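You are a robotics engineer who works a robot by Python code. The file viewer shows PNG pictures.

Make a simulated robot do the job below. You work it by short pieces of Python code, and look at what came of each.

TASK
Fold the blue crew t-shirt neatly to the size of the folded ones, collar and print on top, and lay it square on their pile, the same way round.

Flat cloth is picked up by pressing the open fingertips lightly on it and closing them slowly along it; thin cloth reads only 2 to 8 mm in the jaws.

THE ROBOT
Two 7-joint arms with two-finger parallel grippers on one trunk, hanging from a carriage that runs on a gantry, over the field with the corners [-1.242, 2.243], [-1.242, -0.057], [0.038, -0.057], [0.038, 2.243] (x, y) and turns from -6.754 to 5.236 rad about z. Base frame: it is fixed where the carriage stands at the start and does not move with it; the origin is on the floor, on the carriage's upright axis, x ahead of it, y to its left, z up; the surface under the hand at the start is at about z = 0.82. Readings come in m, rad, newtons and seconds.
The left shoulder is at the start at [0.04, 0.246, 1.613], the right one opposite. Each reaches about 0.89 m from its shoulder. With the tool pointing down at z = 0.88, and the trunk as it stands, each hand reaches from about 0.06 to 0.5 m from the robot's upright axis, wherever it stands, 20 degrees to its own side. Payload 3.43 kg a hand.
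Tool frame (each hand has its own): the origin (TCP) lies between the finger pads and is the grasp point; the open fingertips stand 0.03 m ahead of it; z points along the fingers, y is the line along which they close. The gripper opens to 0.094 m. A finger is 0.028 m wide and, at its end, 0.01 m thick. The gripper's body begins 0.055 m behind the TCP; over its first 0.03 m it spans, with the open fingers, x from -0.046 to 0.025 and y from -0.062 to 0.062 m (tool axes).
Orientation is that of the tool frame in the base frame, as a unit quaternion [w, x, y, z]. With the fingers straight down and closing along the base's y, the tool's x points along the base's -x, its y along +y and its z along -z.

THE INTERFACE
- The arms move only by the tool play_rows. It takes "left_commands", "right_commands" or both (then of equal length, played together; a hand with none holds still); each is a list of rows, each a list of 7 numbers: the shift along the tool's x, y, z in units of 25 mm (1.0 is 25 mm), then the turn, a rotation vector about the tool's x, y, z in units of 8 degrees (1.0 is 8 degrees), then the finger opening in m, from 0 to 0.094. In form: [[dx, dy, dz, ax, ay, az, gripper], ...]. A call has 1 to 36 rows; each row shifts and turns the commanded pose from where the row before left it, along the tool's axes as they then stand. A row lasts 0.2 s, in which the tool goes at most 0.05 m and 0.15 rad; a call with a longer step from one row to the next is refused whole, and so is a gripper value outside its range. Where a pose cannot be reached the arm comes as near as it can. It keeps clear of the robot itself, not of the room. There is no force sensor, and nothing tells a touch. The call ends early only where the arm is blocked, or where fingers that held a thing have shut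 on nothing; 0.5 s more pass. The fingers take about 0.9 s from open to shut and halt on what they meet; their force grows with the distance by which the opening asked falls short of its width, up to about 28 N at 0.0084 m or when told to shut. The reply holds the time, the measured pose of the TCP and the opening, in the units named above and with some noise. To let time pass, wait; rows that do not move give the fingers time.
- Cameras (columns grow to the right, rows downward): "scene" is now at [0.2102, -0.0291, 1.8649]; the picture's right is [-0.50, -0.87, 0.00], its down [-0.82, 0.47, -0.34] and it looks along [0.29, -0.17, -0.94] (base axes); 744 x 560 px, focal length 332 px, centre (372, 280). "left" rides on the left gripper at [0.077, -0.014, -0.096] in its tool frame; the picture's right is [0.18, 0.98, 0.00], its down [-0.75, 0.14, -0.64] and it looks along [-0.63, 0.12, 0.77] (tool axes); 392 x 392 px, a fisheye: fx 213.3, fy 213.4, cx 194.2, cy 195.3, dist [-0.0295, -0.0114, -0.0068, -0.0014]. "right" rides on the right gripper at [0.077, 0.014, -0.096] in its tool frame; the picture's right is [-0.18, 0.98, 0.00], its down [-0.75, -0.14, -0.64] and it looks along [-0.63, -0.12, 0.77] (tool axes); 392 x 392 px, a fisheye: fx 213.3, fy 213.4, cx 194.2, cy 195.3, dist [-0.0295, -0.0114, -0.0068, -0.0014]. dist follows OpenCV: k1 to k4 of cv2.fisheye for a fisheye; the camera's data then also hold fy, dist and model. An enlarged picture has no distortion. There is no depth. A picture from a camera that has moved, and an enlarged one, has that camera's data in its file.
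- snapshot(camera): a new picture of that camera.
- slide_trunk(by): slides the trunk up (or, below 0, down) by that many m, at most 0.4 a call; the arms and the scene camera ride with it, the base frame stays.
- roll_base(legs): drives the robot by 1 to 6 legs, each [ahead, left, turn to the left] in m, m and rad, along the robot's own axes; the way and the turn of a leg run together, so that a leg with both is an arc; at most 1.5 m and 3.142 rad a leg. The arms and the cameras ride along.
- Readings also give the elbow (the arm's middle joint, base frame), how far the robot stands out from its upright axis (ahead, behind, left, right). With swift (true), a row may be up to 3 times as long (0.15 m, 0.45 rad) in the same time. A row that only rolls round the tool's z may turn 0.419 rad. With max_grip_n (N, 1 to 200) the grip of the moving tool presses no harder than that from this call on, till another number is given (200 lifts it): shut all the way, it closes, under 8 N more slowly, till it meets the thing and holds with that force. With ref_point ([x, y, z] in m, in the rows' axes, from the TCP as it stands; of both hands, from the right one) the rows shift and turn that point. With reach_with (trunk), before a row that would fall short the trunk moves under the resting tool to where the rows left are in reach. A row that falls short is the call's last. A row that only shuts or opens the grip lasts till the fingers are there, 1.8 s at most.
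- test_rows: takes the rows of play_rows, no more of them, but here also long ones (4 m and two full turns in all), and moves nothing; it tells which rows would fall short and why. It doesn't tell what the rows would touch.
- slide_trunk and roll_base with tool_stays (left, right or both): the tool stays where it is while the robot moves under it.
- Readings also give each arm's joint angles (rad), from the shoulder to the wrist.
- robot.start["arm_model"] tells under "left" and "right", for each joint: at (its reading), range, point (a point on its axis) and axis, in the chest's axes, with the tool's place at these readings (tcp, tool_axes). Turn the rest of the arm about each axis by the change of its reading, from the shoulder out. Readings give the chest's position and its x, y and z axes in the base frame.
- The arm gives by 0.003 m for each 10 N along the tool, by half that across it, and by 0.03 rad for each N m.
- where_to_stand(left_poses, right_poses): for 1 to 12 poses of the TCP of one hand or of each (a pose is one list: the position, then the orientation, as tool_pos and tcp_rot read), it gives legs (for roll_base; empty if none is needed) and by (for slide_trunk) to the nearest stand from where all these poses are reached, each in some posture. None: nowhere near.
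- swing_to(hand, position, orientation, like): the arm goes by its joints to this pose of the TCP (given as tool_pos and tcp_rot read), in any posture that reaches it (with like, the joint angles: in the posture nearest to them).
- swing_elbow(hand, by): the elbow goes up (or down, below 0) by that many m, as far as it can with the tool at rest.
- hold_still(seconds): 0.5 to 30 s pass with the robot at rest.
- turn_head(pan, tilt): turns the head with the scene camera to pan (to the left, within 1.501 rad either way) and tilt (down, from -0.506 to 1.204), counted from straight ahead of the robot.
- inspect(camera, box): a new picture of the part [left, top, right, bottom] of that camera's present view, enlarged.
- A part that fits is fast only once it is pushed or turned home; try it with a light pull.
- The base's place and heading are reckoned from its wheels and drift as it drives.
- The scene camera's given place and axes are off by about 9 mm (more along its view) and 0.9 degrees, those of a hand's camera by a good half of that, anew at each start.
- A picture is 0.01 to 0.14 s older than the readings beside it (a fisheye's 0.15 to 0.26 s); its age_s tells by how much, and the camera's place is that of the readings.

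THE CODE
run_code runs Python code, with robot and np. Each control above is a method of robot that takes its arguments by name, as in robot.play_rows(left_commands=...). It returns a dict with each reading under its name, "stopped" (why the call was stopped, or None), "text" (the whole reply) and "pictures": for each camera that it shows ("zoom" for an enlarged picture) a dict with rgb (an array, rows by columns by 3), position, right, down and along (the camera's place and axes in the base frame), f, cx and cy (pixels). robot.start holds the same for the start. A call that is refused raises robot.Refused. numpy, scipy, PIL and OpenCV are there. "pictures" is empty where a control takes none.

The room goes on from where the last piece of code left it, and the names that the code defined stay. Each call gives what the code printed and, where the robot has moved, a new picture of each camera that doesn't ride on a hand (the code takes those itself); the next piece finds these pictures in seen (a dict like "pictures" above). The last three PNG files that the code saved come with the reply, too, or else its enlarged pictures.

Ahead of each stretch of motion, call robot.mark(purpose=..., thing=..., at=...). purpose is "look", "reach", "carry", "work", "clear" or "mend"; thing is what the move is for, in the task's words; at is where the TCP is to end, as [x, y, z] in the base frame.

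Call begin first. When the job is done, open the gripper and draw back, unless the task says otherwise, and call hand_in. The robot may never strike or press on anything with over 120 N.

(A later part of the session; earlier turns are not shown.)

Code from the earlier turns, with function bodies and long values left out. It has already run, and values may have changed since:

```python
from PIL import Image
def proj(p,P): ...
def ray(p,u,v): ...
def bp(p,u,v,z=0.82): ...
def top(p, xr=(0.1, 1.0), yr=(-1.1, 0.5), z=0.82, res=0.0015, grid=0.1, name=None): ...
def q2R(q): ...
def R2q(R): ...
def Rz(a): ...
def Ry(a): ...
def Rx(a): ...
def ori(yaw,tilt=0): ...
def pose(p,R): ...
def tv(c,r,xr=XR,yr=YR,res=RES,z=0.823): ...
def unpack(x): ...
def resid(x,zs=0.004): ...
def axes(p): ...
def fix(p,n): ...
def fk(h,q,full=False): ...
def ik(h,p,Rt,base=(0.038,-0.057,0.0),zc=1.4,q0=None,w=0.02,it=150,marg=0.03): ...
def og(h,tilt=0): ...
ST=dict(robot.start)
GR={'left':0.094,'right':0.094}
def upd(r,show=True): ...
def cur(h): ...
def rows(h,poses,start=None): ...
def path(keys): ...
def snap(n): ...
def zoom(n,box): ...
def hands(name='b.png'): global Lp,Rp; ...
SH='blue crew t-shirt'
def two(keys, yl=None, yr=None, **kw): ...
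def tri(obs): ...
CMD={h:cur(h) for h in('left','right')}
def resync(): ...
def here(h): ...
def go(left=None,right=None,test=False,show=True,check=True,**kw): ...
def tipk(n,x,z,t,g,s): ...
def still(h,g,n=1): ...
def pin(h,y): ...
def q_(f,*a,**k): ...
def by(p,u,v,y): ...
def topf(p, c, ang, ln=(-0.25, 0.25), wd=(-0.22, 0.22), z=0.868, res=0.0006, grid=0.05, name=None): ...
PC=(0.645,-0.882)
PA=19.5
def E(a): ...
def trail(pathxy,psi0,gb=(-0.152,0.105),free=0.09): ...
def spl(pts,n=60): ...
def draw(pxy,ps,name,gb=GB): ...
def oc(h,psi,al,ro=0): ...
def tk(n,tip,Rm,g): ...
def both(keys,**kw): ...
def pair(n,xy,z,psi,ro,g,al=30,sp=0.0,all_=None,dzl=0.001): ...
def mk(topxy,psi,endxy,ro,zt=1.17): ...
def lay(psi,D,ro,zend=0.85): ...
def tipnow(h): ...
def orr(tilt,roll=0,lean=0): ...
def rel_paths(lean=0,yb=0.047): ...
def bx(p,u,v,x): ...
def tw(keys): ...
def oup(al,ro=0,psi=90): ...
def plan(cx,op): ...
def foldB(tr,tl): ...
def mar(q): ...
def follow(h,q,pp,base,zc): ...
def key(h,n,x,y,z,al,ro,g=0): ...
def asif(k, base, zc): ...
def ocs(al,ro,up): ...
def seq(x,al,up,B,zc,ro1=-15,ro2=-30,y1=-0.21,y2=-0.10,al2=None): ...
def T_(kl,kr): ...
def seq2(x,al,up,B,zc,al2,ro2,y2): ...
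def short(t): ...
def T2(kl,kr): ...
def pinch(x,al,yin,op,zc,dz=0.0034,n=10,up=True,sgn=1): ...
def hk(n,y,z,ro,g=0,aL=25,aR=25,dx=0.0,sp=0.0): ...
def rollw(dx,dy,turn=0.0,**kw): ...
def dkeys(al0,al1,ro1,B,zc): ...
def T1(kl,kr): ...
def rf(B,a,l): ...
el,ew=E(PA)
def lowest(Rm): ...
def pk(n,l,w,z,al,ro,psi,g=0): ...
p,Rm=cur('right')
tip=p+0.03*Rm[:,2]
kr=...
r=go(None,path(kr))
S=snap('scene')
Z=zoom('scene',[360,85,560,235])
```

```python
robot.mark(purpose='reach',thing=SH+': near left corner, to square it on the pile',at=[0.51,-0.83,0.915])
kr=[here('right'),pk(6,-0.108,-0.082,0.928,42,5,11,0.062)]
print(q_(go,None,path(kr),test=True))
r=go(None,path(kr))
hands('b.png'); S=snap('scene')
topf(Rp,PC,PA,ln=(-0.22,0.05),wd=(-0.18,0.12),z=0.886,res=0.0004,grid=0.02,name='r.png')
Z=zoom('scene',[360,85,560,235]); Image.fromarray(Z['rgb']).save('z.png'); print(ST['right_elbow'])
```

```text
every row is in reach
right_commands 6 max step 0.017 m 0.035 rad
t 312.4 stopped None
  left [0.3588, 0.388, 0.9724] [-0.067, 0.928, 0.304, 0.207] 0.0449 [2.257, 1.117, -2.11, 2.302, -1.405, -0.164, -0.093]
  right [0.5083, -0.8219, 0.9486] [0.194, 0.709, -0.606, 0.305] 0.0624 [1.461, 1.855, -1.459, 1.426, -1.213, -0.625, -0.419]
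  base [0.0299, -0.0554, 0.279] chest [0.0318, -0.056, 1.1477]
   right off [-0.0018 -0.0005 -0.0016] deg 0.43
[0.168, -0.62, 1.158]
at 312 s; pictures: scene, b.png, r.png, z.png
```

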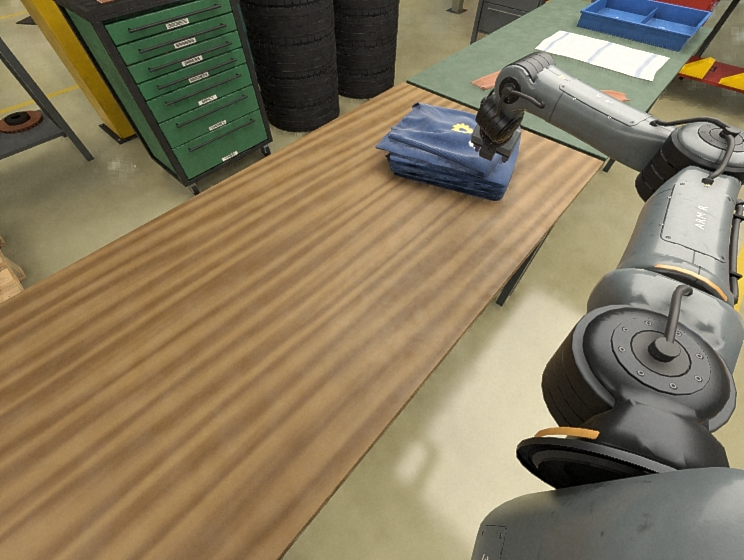

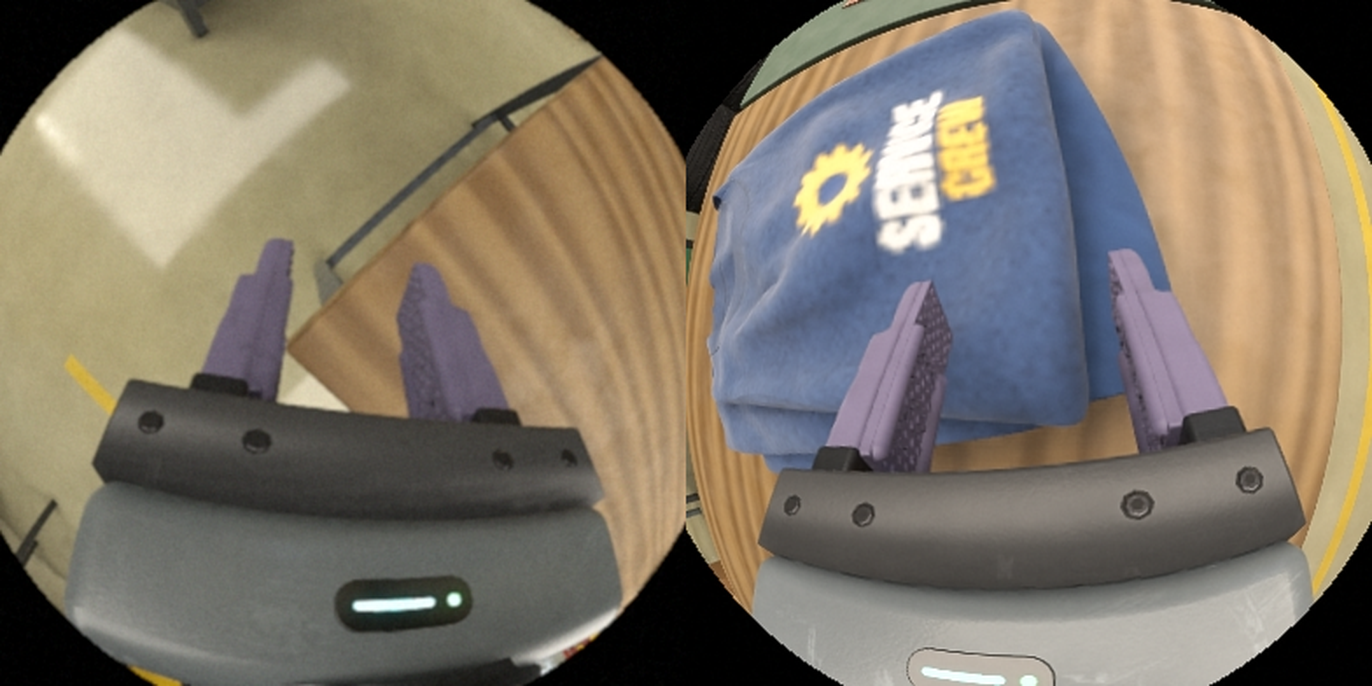

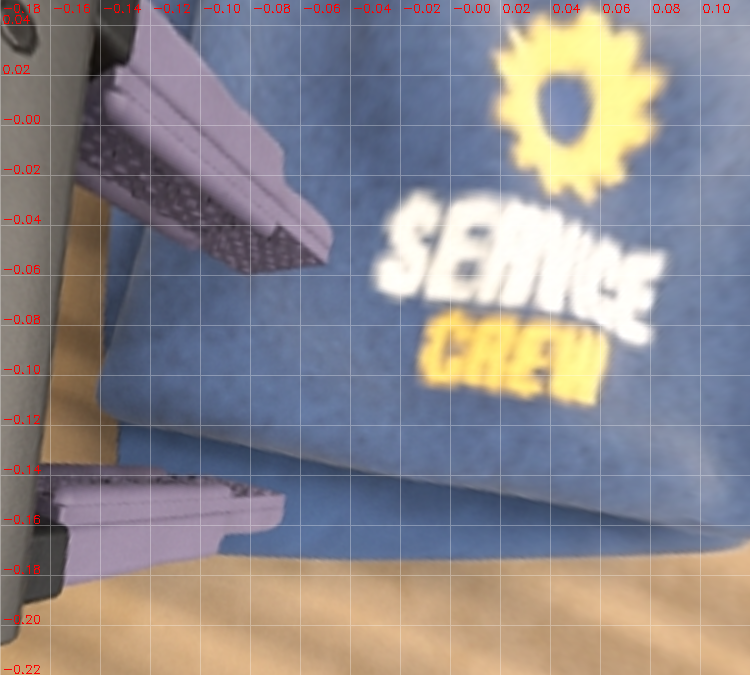

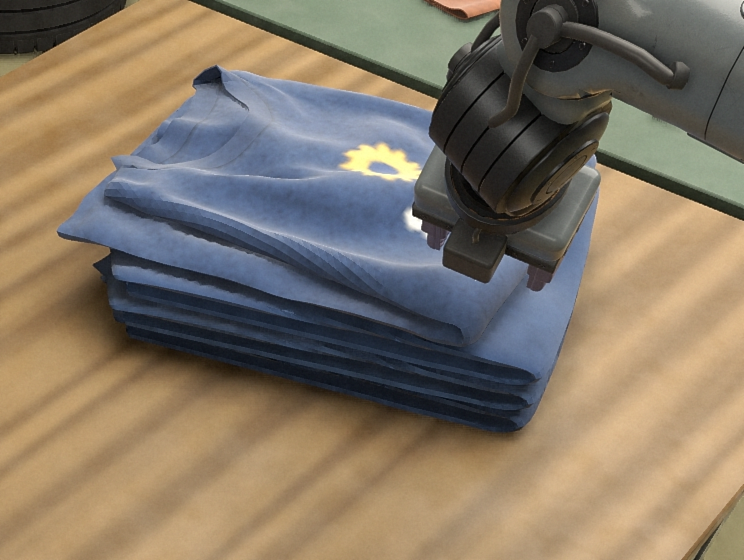

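```python
def pinchp(l_in,w,psi,al,op,zc,dz=0.0065,n=10):
    e1,_=E(psi); p0=PC+l_in*el+w*ew; out=[]
    for i in range(n+1):
        g=op*(1-i/n); gg=max(g,0.009); ro=min(8,np.degrees(np.arcsin(min(1,dz/(gg+0.01)))))
        p=p0-e1*gg/2; z=zc-(gg/2+0.005)*np.sin(np.radians(ro))
        out.append(tk(0,(p[0],p[1],z),oup(al,ro,psi),g)[1:])
    return out
cr=pinchp(-0.087,-0.086,9,42,0.058,0.893)
pr=path([here('right'),(3,cr[0][0]+[0,0,0.010],cr[0][1],0.058),(6,)+cr[0]])
r=go(None,pr)
hands('b.png')
```

```text
right_commands 6 max step 0.013 m 0.012 rad
t 313.8 stopped None
  left [0.3589, 0.387, 0.9719] [-0.067, 0.928, 0.304, 0.206] 0.0449 [2.255, 1.117, -2.112, 2.302, -1.403, -0.168, -0.093]
  right [0.4992, -0.8159, 0.9137] [0.198, 0.694, -0.621, 0.306] 0.0593 [1.477, 1.864, -1.587, 1.468, -1.148, -0.644, -0.328]
  base [0.0299, -0.0554, 0.279] chest [0.0318, -0.0568, 1.1488]
   right off [-0.0012 -0.0009  0.0018] deg 0.76
at 314 s; pictures: scene, b.png
```

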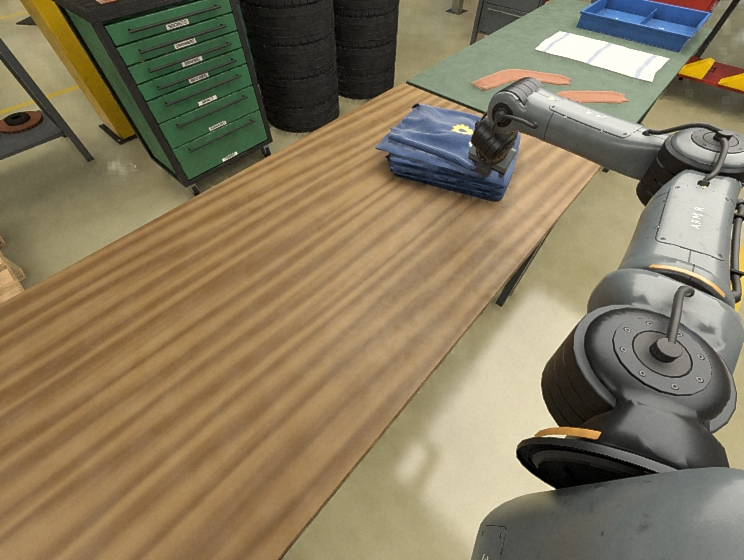

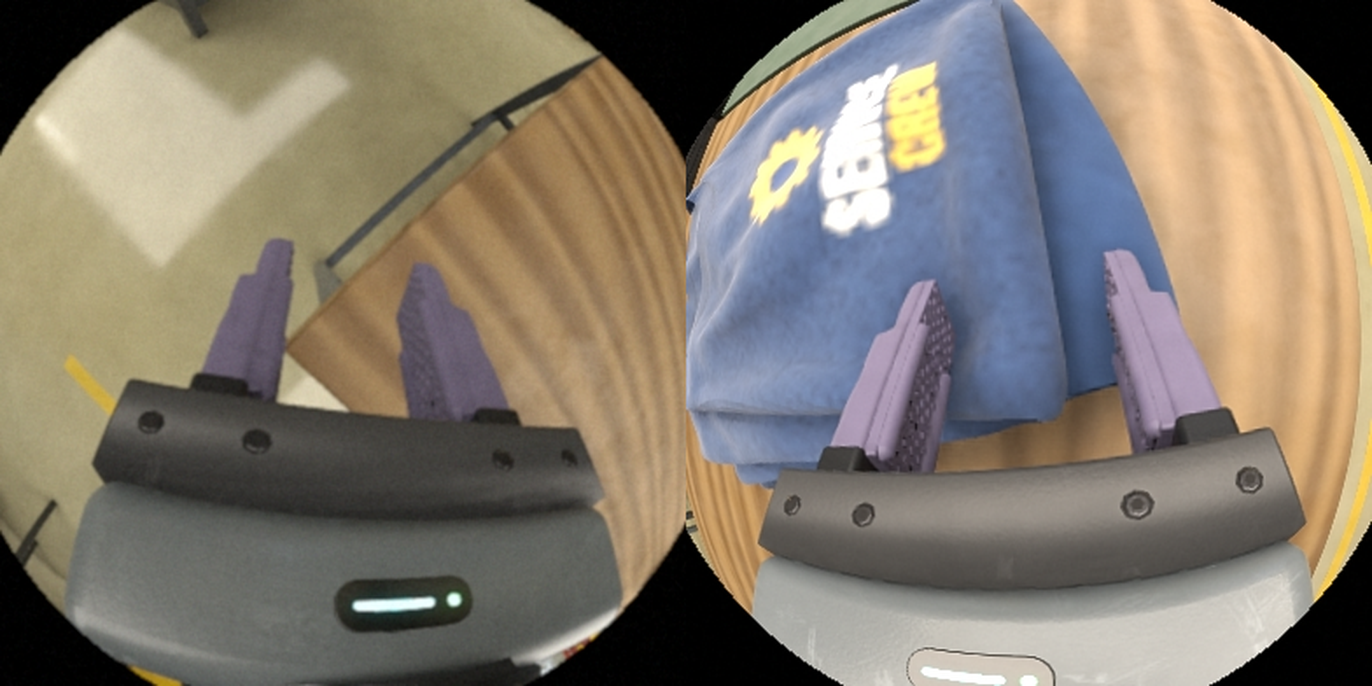

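```python
cr=pinchp(-0.087,-0.086,9,42,0.058,0.894)
r=go(None,cr[1:]+[cr[-1]]*2)
print('opening',ST['right_opening'])
if ST['right_opening']>0.005:
    robot.mark(purpose='work',thing=SH+': draw it square on the pile',at=[0.475,-0.83,0.92])
    kr=[here('right'),pk(3,-0.100,-0.087,0.903,42,15,11),pk(8,-0.132,-0.085,0.905,42,22,16)]
    r=go(None,path(kr))
hands('b.png'); S=snap('scene'); topf(S,PC,PA,ln=(-0.25,0.30),wd=(-0.28,0.25),z=0.89,res=0.0007,name='p.png')
topf(Rp,PC,PA,ln=(-0.25,0.25),wd=(-0.2,0.22),z=0.888,res=0.0006,name='r.png')
Z=zoom('scene',[360,85,560,235]); Image.fromarray(Z['rgb']).save('z.png')
```

```text
right_commands 12 max step 0.003 m 0.013 rad
t 316.3 stopped None
  left [0.3589, 0.3874, 0.9721] [-0.067, 0.928, 0.304, 0.206] 0.0449 [2.255, 1.117, -2.112, 2.302, -1.403, -0.168, -0.093]
  right [0.5219, -0.8124, 0.9166] [0.183, 0.69, -0.626, 0.314] 0.0074 [1.477, 1.819, -1.573, 1.422, -1.133, -0.632, -0.319]
  base [0.0299, -0.0554, 0.279] chest [0.0318, -0.0565, 1.1487]
   right off [-0.0017 -0.0011  0.0018] deg 0.33
opening 0.0074
right_commands 8 max step 0.009 m 0.042 rad
t 318.8 stopped None
  left [0.3587, 0.388, 0.9724] [-0.067, 0.928, 0.304, 0.207] 0.0449 [2.255, 1.117, -2.112, 2.302, -1.403, -0.168, -0.093]
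  right [0.4772, -0.8294, 0.9238] [0.071, 0.689, -0.608, 0.388] 0.007 [1.511, 2.119, -1.66, 1.618, -0.754, -0.456, -0.501]
  base [0.0299, -0.0554, 0.279] chest [0.0318, -0.056, 1.1489]
   right off [-0.0014 -0.0005 -0.0019] deg 0.34
at 320 s; pictures: scene, p.png, r.png, z.png
```

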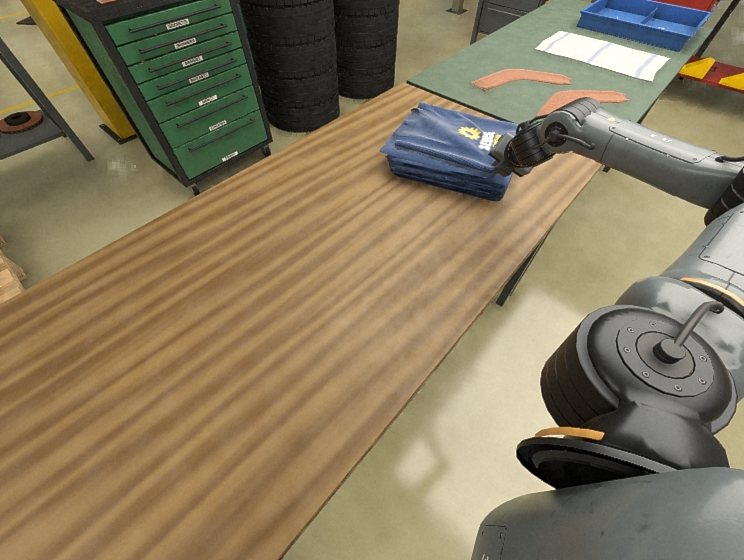

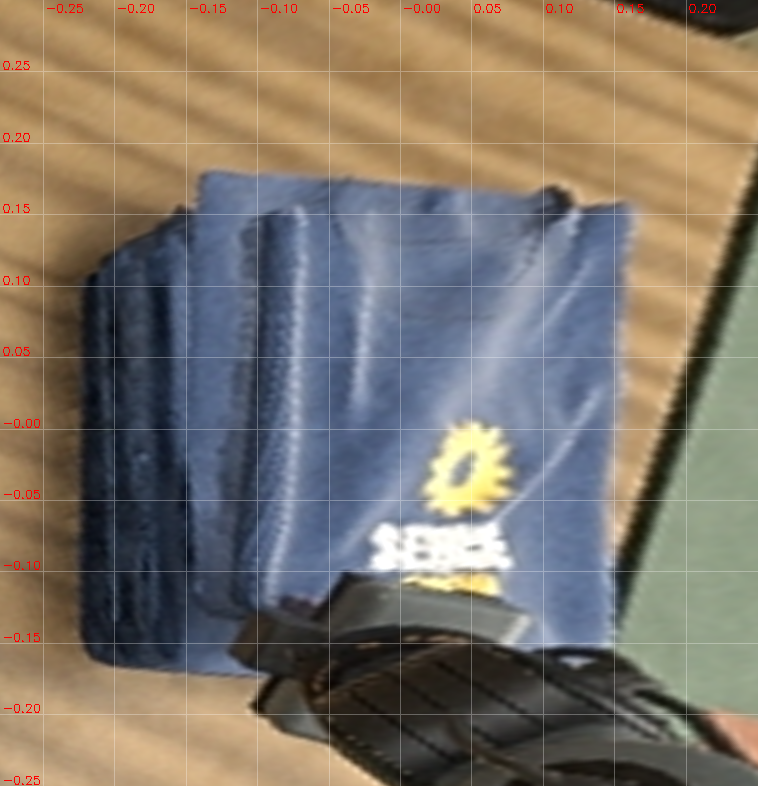

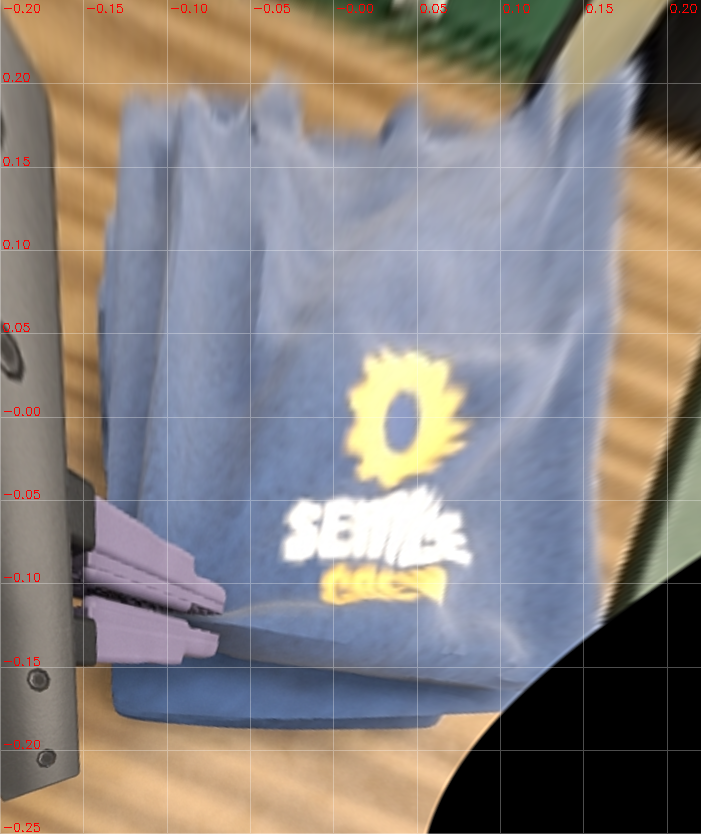

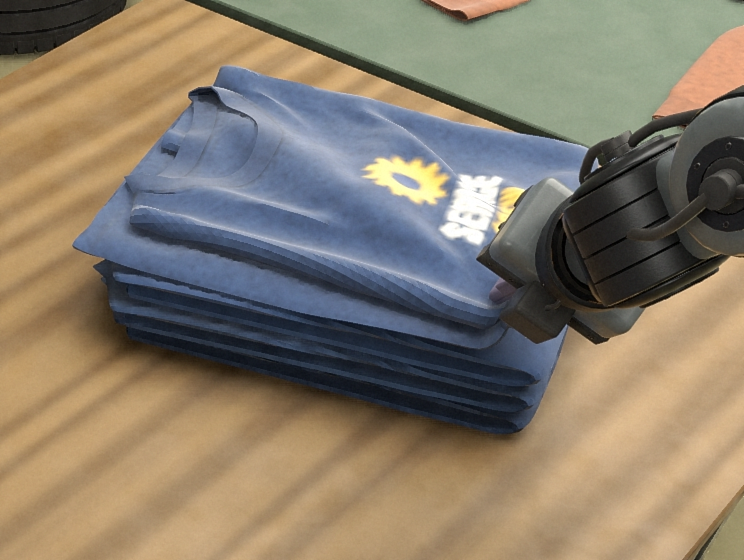

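```python
print(GR, tipnow('right'), ST['t'], ST['right_opening'])
kr=[here('right'),pk(5,-0.152,-0.088,0.905,42,24,19)]
print(q_(go,None,path(kr),test=True))
r=go(None,path(kr))
hands('b.png'); S=snap('scene'); topf(S,PC,PA,ln=(-0.25,0.30),wd=(-0.28,0.25),z=0.89,res=0.0007,name='p.png')
topf(Rp,PC,PA,ln=(-0.25,0.25),wd=(-0.2,0.22),z=0.888,res=0.0006,name='r.png')
Z=zoom('scene',[360,85,560,235]); Image.fromarray(Z['rgb']).save('z.png')
```

```text
{'left': np.float64(0.045), 'right': np.float64(0.0)} [ 0.4922 -0.8459  0.905 ] 318.8 0.007
every row is in reach
right_commands 5 max step 0.004 m 0.013 rad
t 321.2 stopped None
  left [0.3586, 0.3879, 0.9723] [-0.067, 0.928, 0.304, 0.206] 0.0449 [2.255, 1.117, -2.112, 2.302, -1.403, -0.168, -0.093]
  right [0.4552, -0.8346, 0.9233] [0.043, 0.699, -0.593, 0.398] 0.007 [1.511, 2.206, -1.686, 1.649, -0.663, -0.367, -0.578]
  base [0.0299, -0.0554, 0.279] chest [0.0316, -0.0561, 1.1489]
   right off [-0.002  -0.0008 -0.0021] deg 0.40
at 322 s; pictures: scene, p.png, r.png, z.png
```

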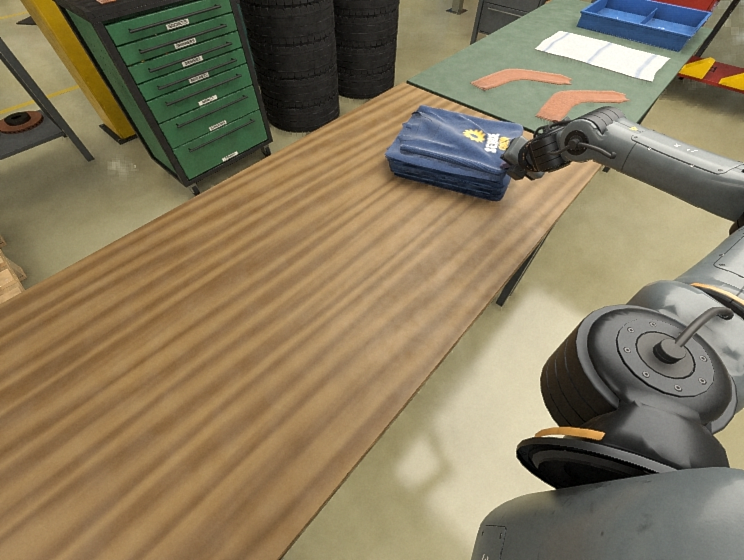

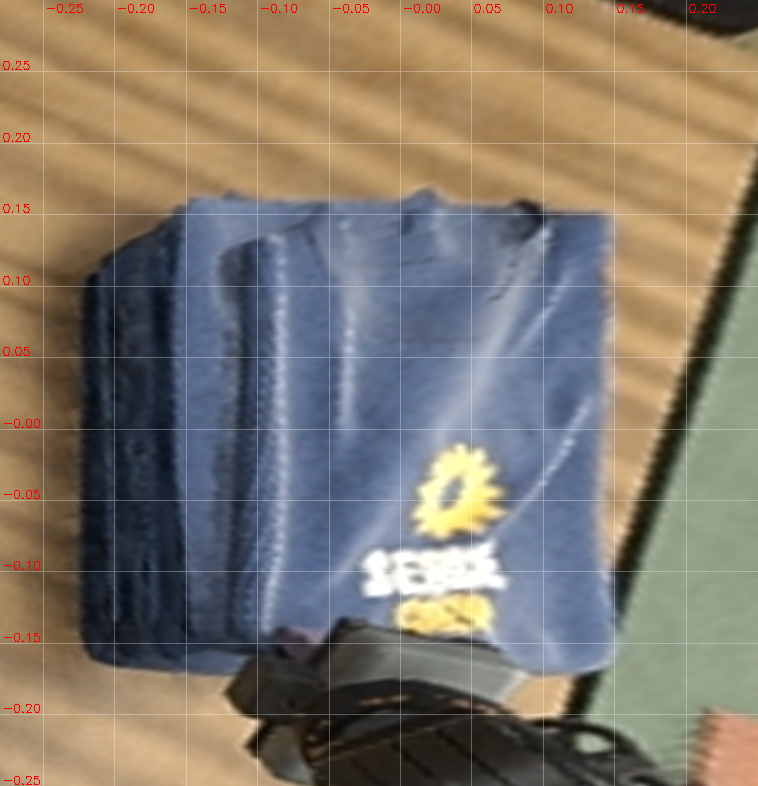

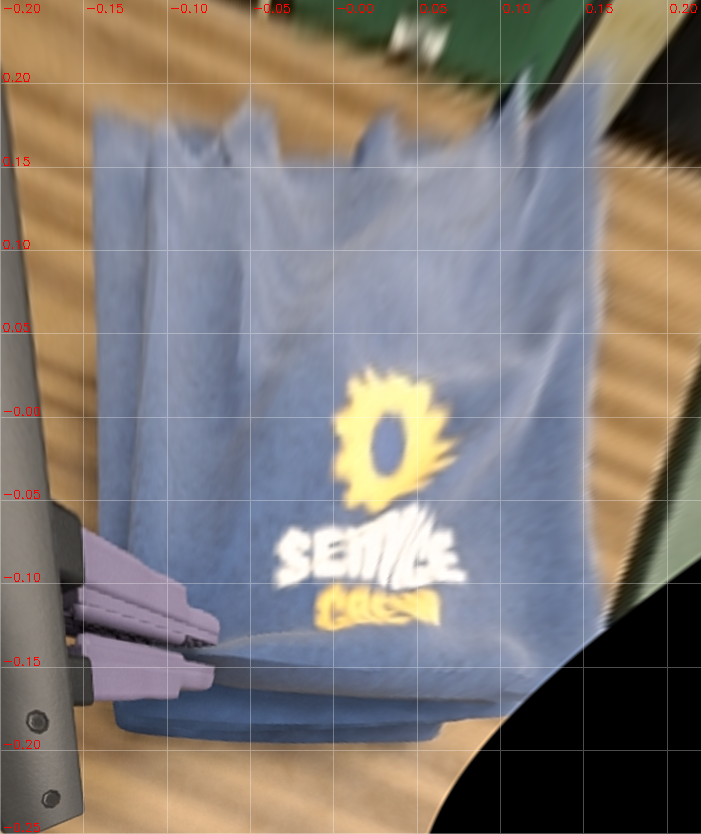

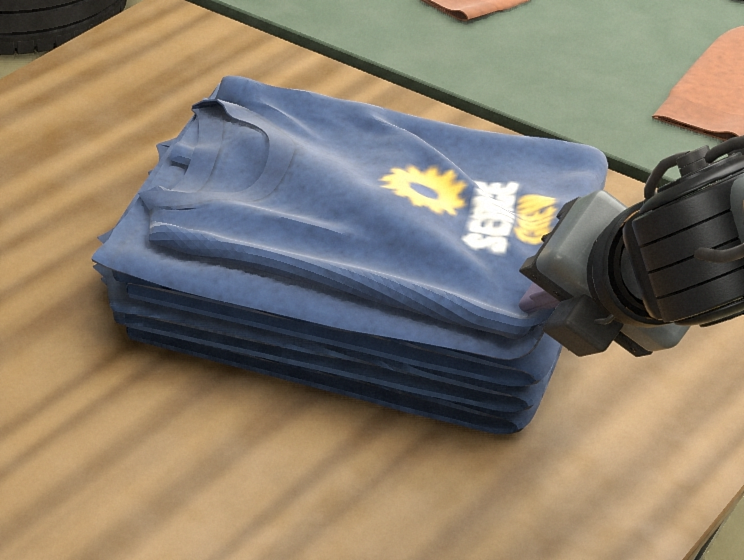

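```python
robot.mark(purpose='clear',thing=SH+': let go and draw back from the pile',at=[0.37,-0.80,1.03])
kr=[here('right'),pk(3,-0.152,-0.088,0.908,42,24,19,0.026),pk(7,-0.197,-0.090,0.913,42,24,19,0.03),pk(10,-0.225,-0.10,0.945,42,18,20,0.045),pk(15,-0.235,-0.15,1.01,42,8,22,0.06)]
print(q_(go,None,path(kr),test=True))
r=go(None,path(kr))
hands('b.png'); S=snap('scene'); topf(S,PC,PA,ln=(-0.25,0.30),wd=(-0.28,0.25),z=0.89,res=0.0007,name='p.png')
topf(Rp,PC,PA,ln=(-0.25,0.25),wd=(-0.2,0.22),z=0.888,res=0.0006,name='r.png')
Z=zoom('scene',[360,85,560,235]); Image.fromarray(Z['rgb']).save('z.png')
```

```text
every row is in reach
right_commands 15 max step 0.020 m 0.036 rad
t 325.6 stopped None
  left [0.3587, 0.388, 0.9724] [-0.067, 0.928, 0.304, 0.207] 0.0449 [2.257, 1.117, -2.112, 2.302, -1.405, -0.166, -0.093]
  right [0.361, -0.8015, 1.0307] [0.146, 0.757, -0.543, 0.332] 0.0601 [1.278, 2.424, -1.279, 1.901, -1.084, -0.311, -0.559]
  base [0.0299, -0.0554, 0.279] chest [0.0316, -0.056, 1.148]
   right off [-0.002   0.0001 -0.0014] deg 0.23
at 326 s; pictures: scene, p.png, r.png, z.png
```

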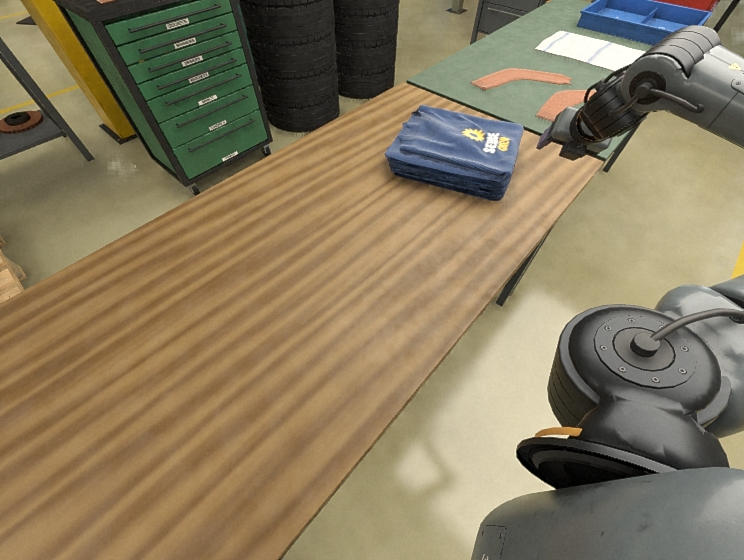

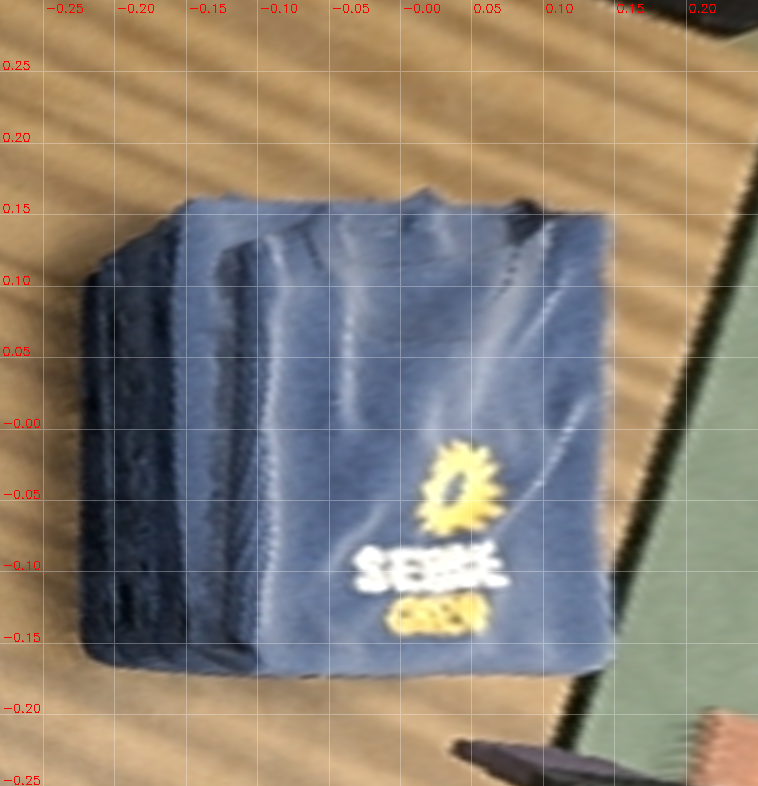

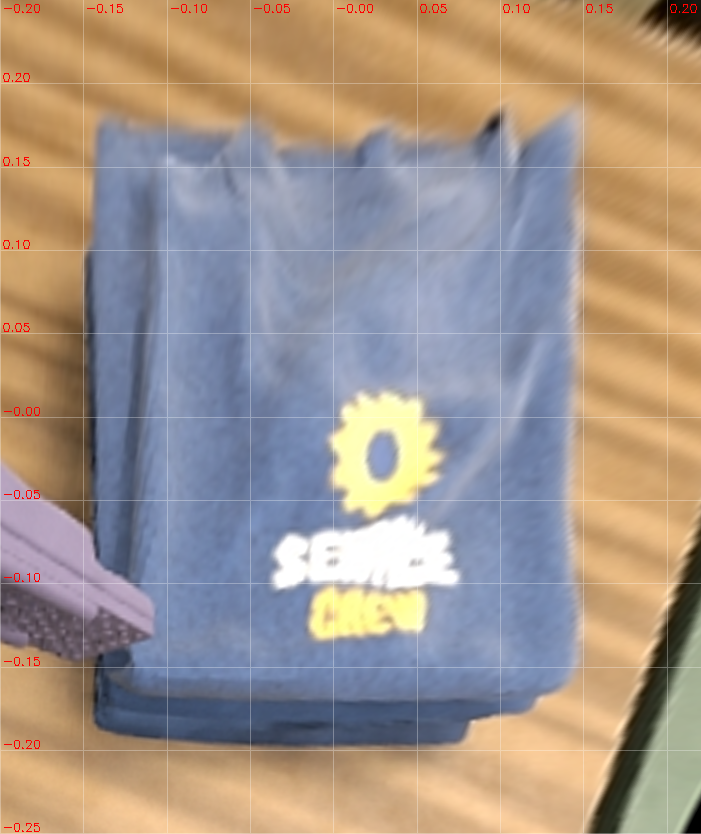

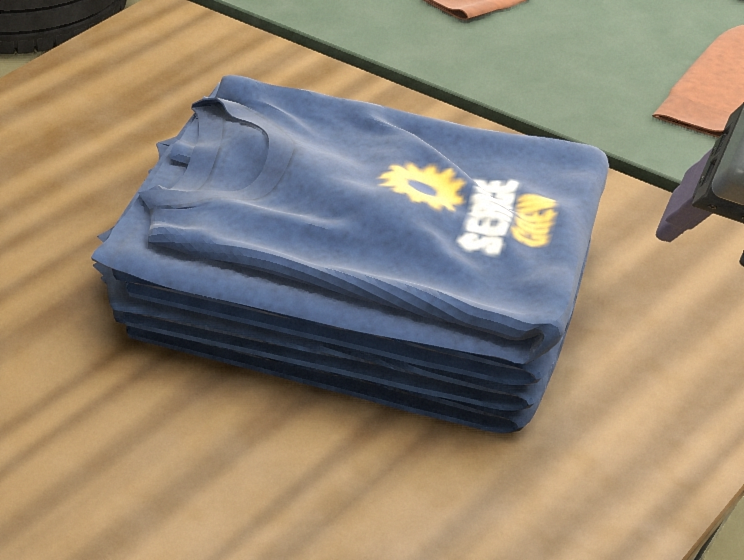

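```python
Zs=zoom('scene',[360,85,560,235])
def rect_pt(cam,l,w,z):
    p=PC+l*el+w*ew; v=np.array([p[0],p[1],z])-np.array(cam['position']); return np.array(cam['position']),v/np.linalg.norm(v)
def meet(a,b_):
    A=np.zeros((3,3)); y=np.zeros(3)
    for o,d in (a,b_):
        M=np.eye(3)-np.outer(d,d); A+=M; y+=M@o
    P=np.linalg.solve(A,y); gap=np.linalg.norm(np.cross(P-a[0],a[1]))*2
    return 'l %.3f w %.3f z %.3f (gap %.3f)'%((P[:2]-PC)@el,(P[:2]-PC)@ew,P[2],gap)
# the same features read off the two rectified pictures (scene at z=0.89, hand at z=0.888)
F={'gear':((-0.041,0.040),(-0.023,0.029)),'CREW':((-0.129,0.027),(-0.118,0.021)),'hem left':((0.161,-0.150),(0.179,-0.138)),
   'shoulder right':((0.151,0.149),(0.187,0.148)),'fold right':((-0.163,0.148),(-0.157,0.143)),'collar tip right':((0.158,0.085),(0.186,0.103))}
for k,(s_,h_) in F.items(): print(k,meet(rect_pt(S,*s_,0.89),rect_pt(Rp,*h_,0.888)))
Zr=zoom('right',[0,20,230,250]); Image.fromarray(Zr['rgb']).resize((800,800),Image.LANCZOS).save('r.png')
Image.fromarray(zoom('scene',[375,95,535,215])['rgb']).save('z.png')
print(ST['left_opening'],ST['right_opening'],tipnow('left'),tipnow('right'))
```

```text
gear l -0.043 w 0.013 z 0.906 (gap 0.002)
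CREW l -0.128 w 0.009 z 0.902 (gap 0.003)
hem left l 0.166 w -0.141 z 0.890 (gap 0.011)
shoulder right l 0.143 w 0.117 z 0.909 (gap 0.006)
fold right l -0.162 w 0.129 z 0.900 (gap 0.000)
collar tip right l 0.159 w 0.085 z 0.897 (gap 0.012)
0.0449 0.0601 [0.3693 0.3957 0.9457] [ 0.3734 -0.819   1.01  ]
at 326 s; pictures: r.png, z.png
```

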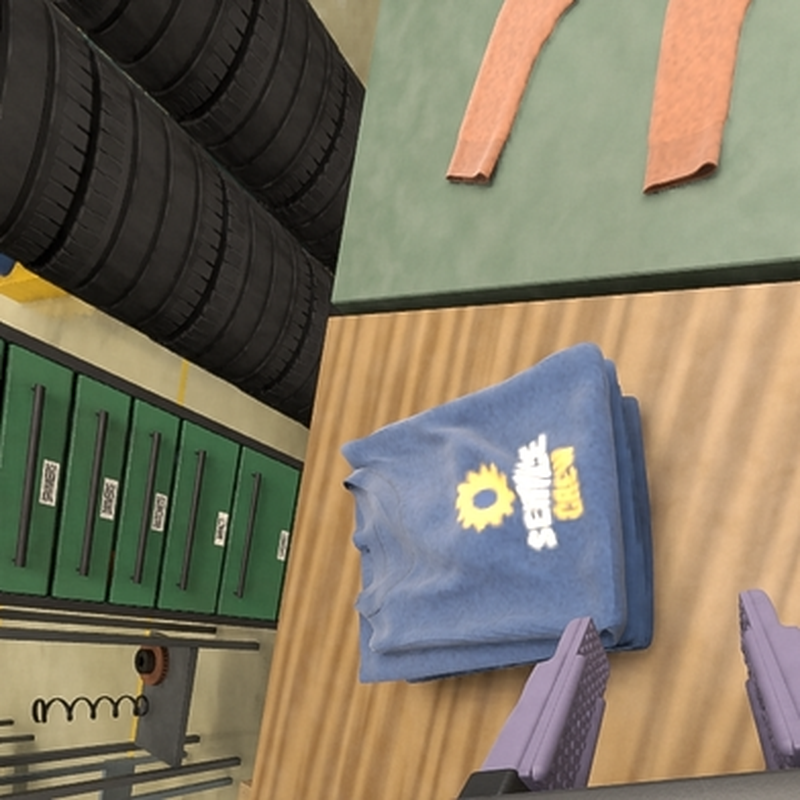

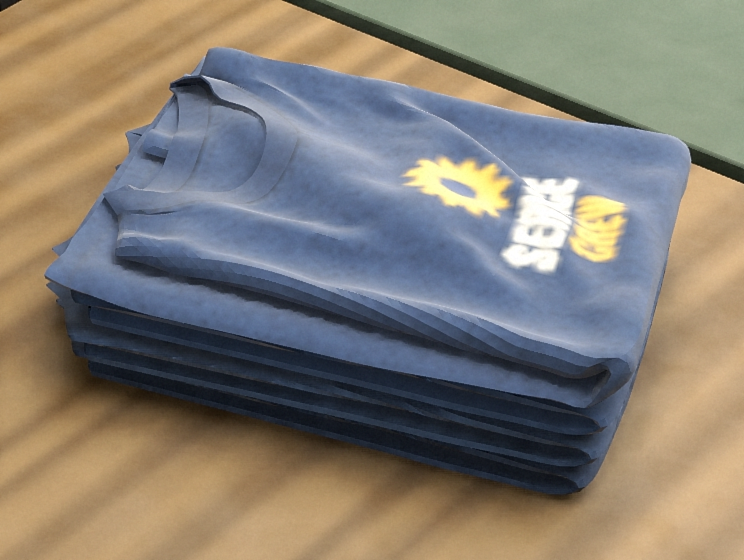

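Request:
hand_in()

```text
Handed in.
```

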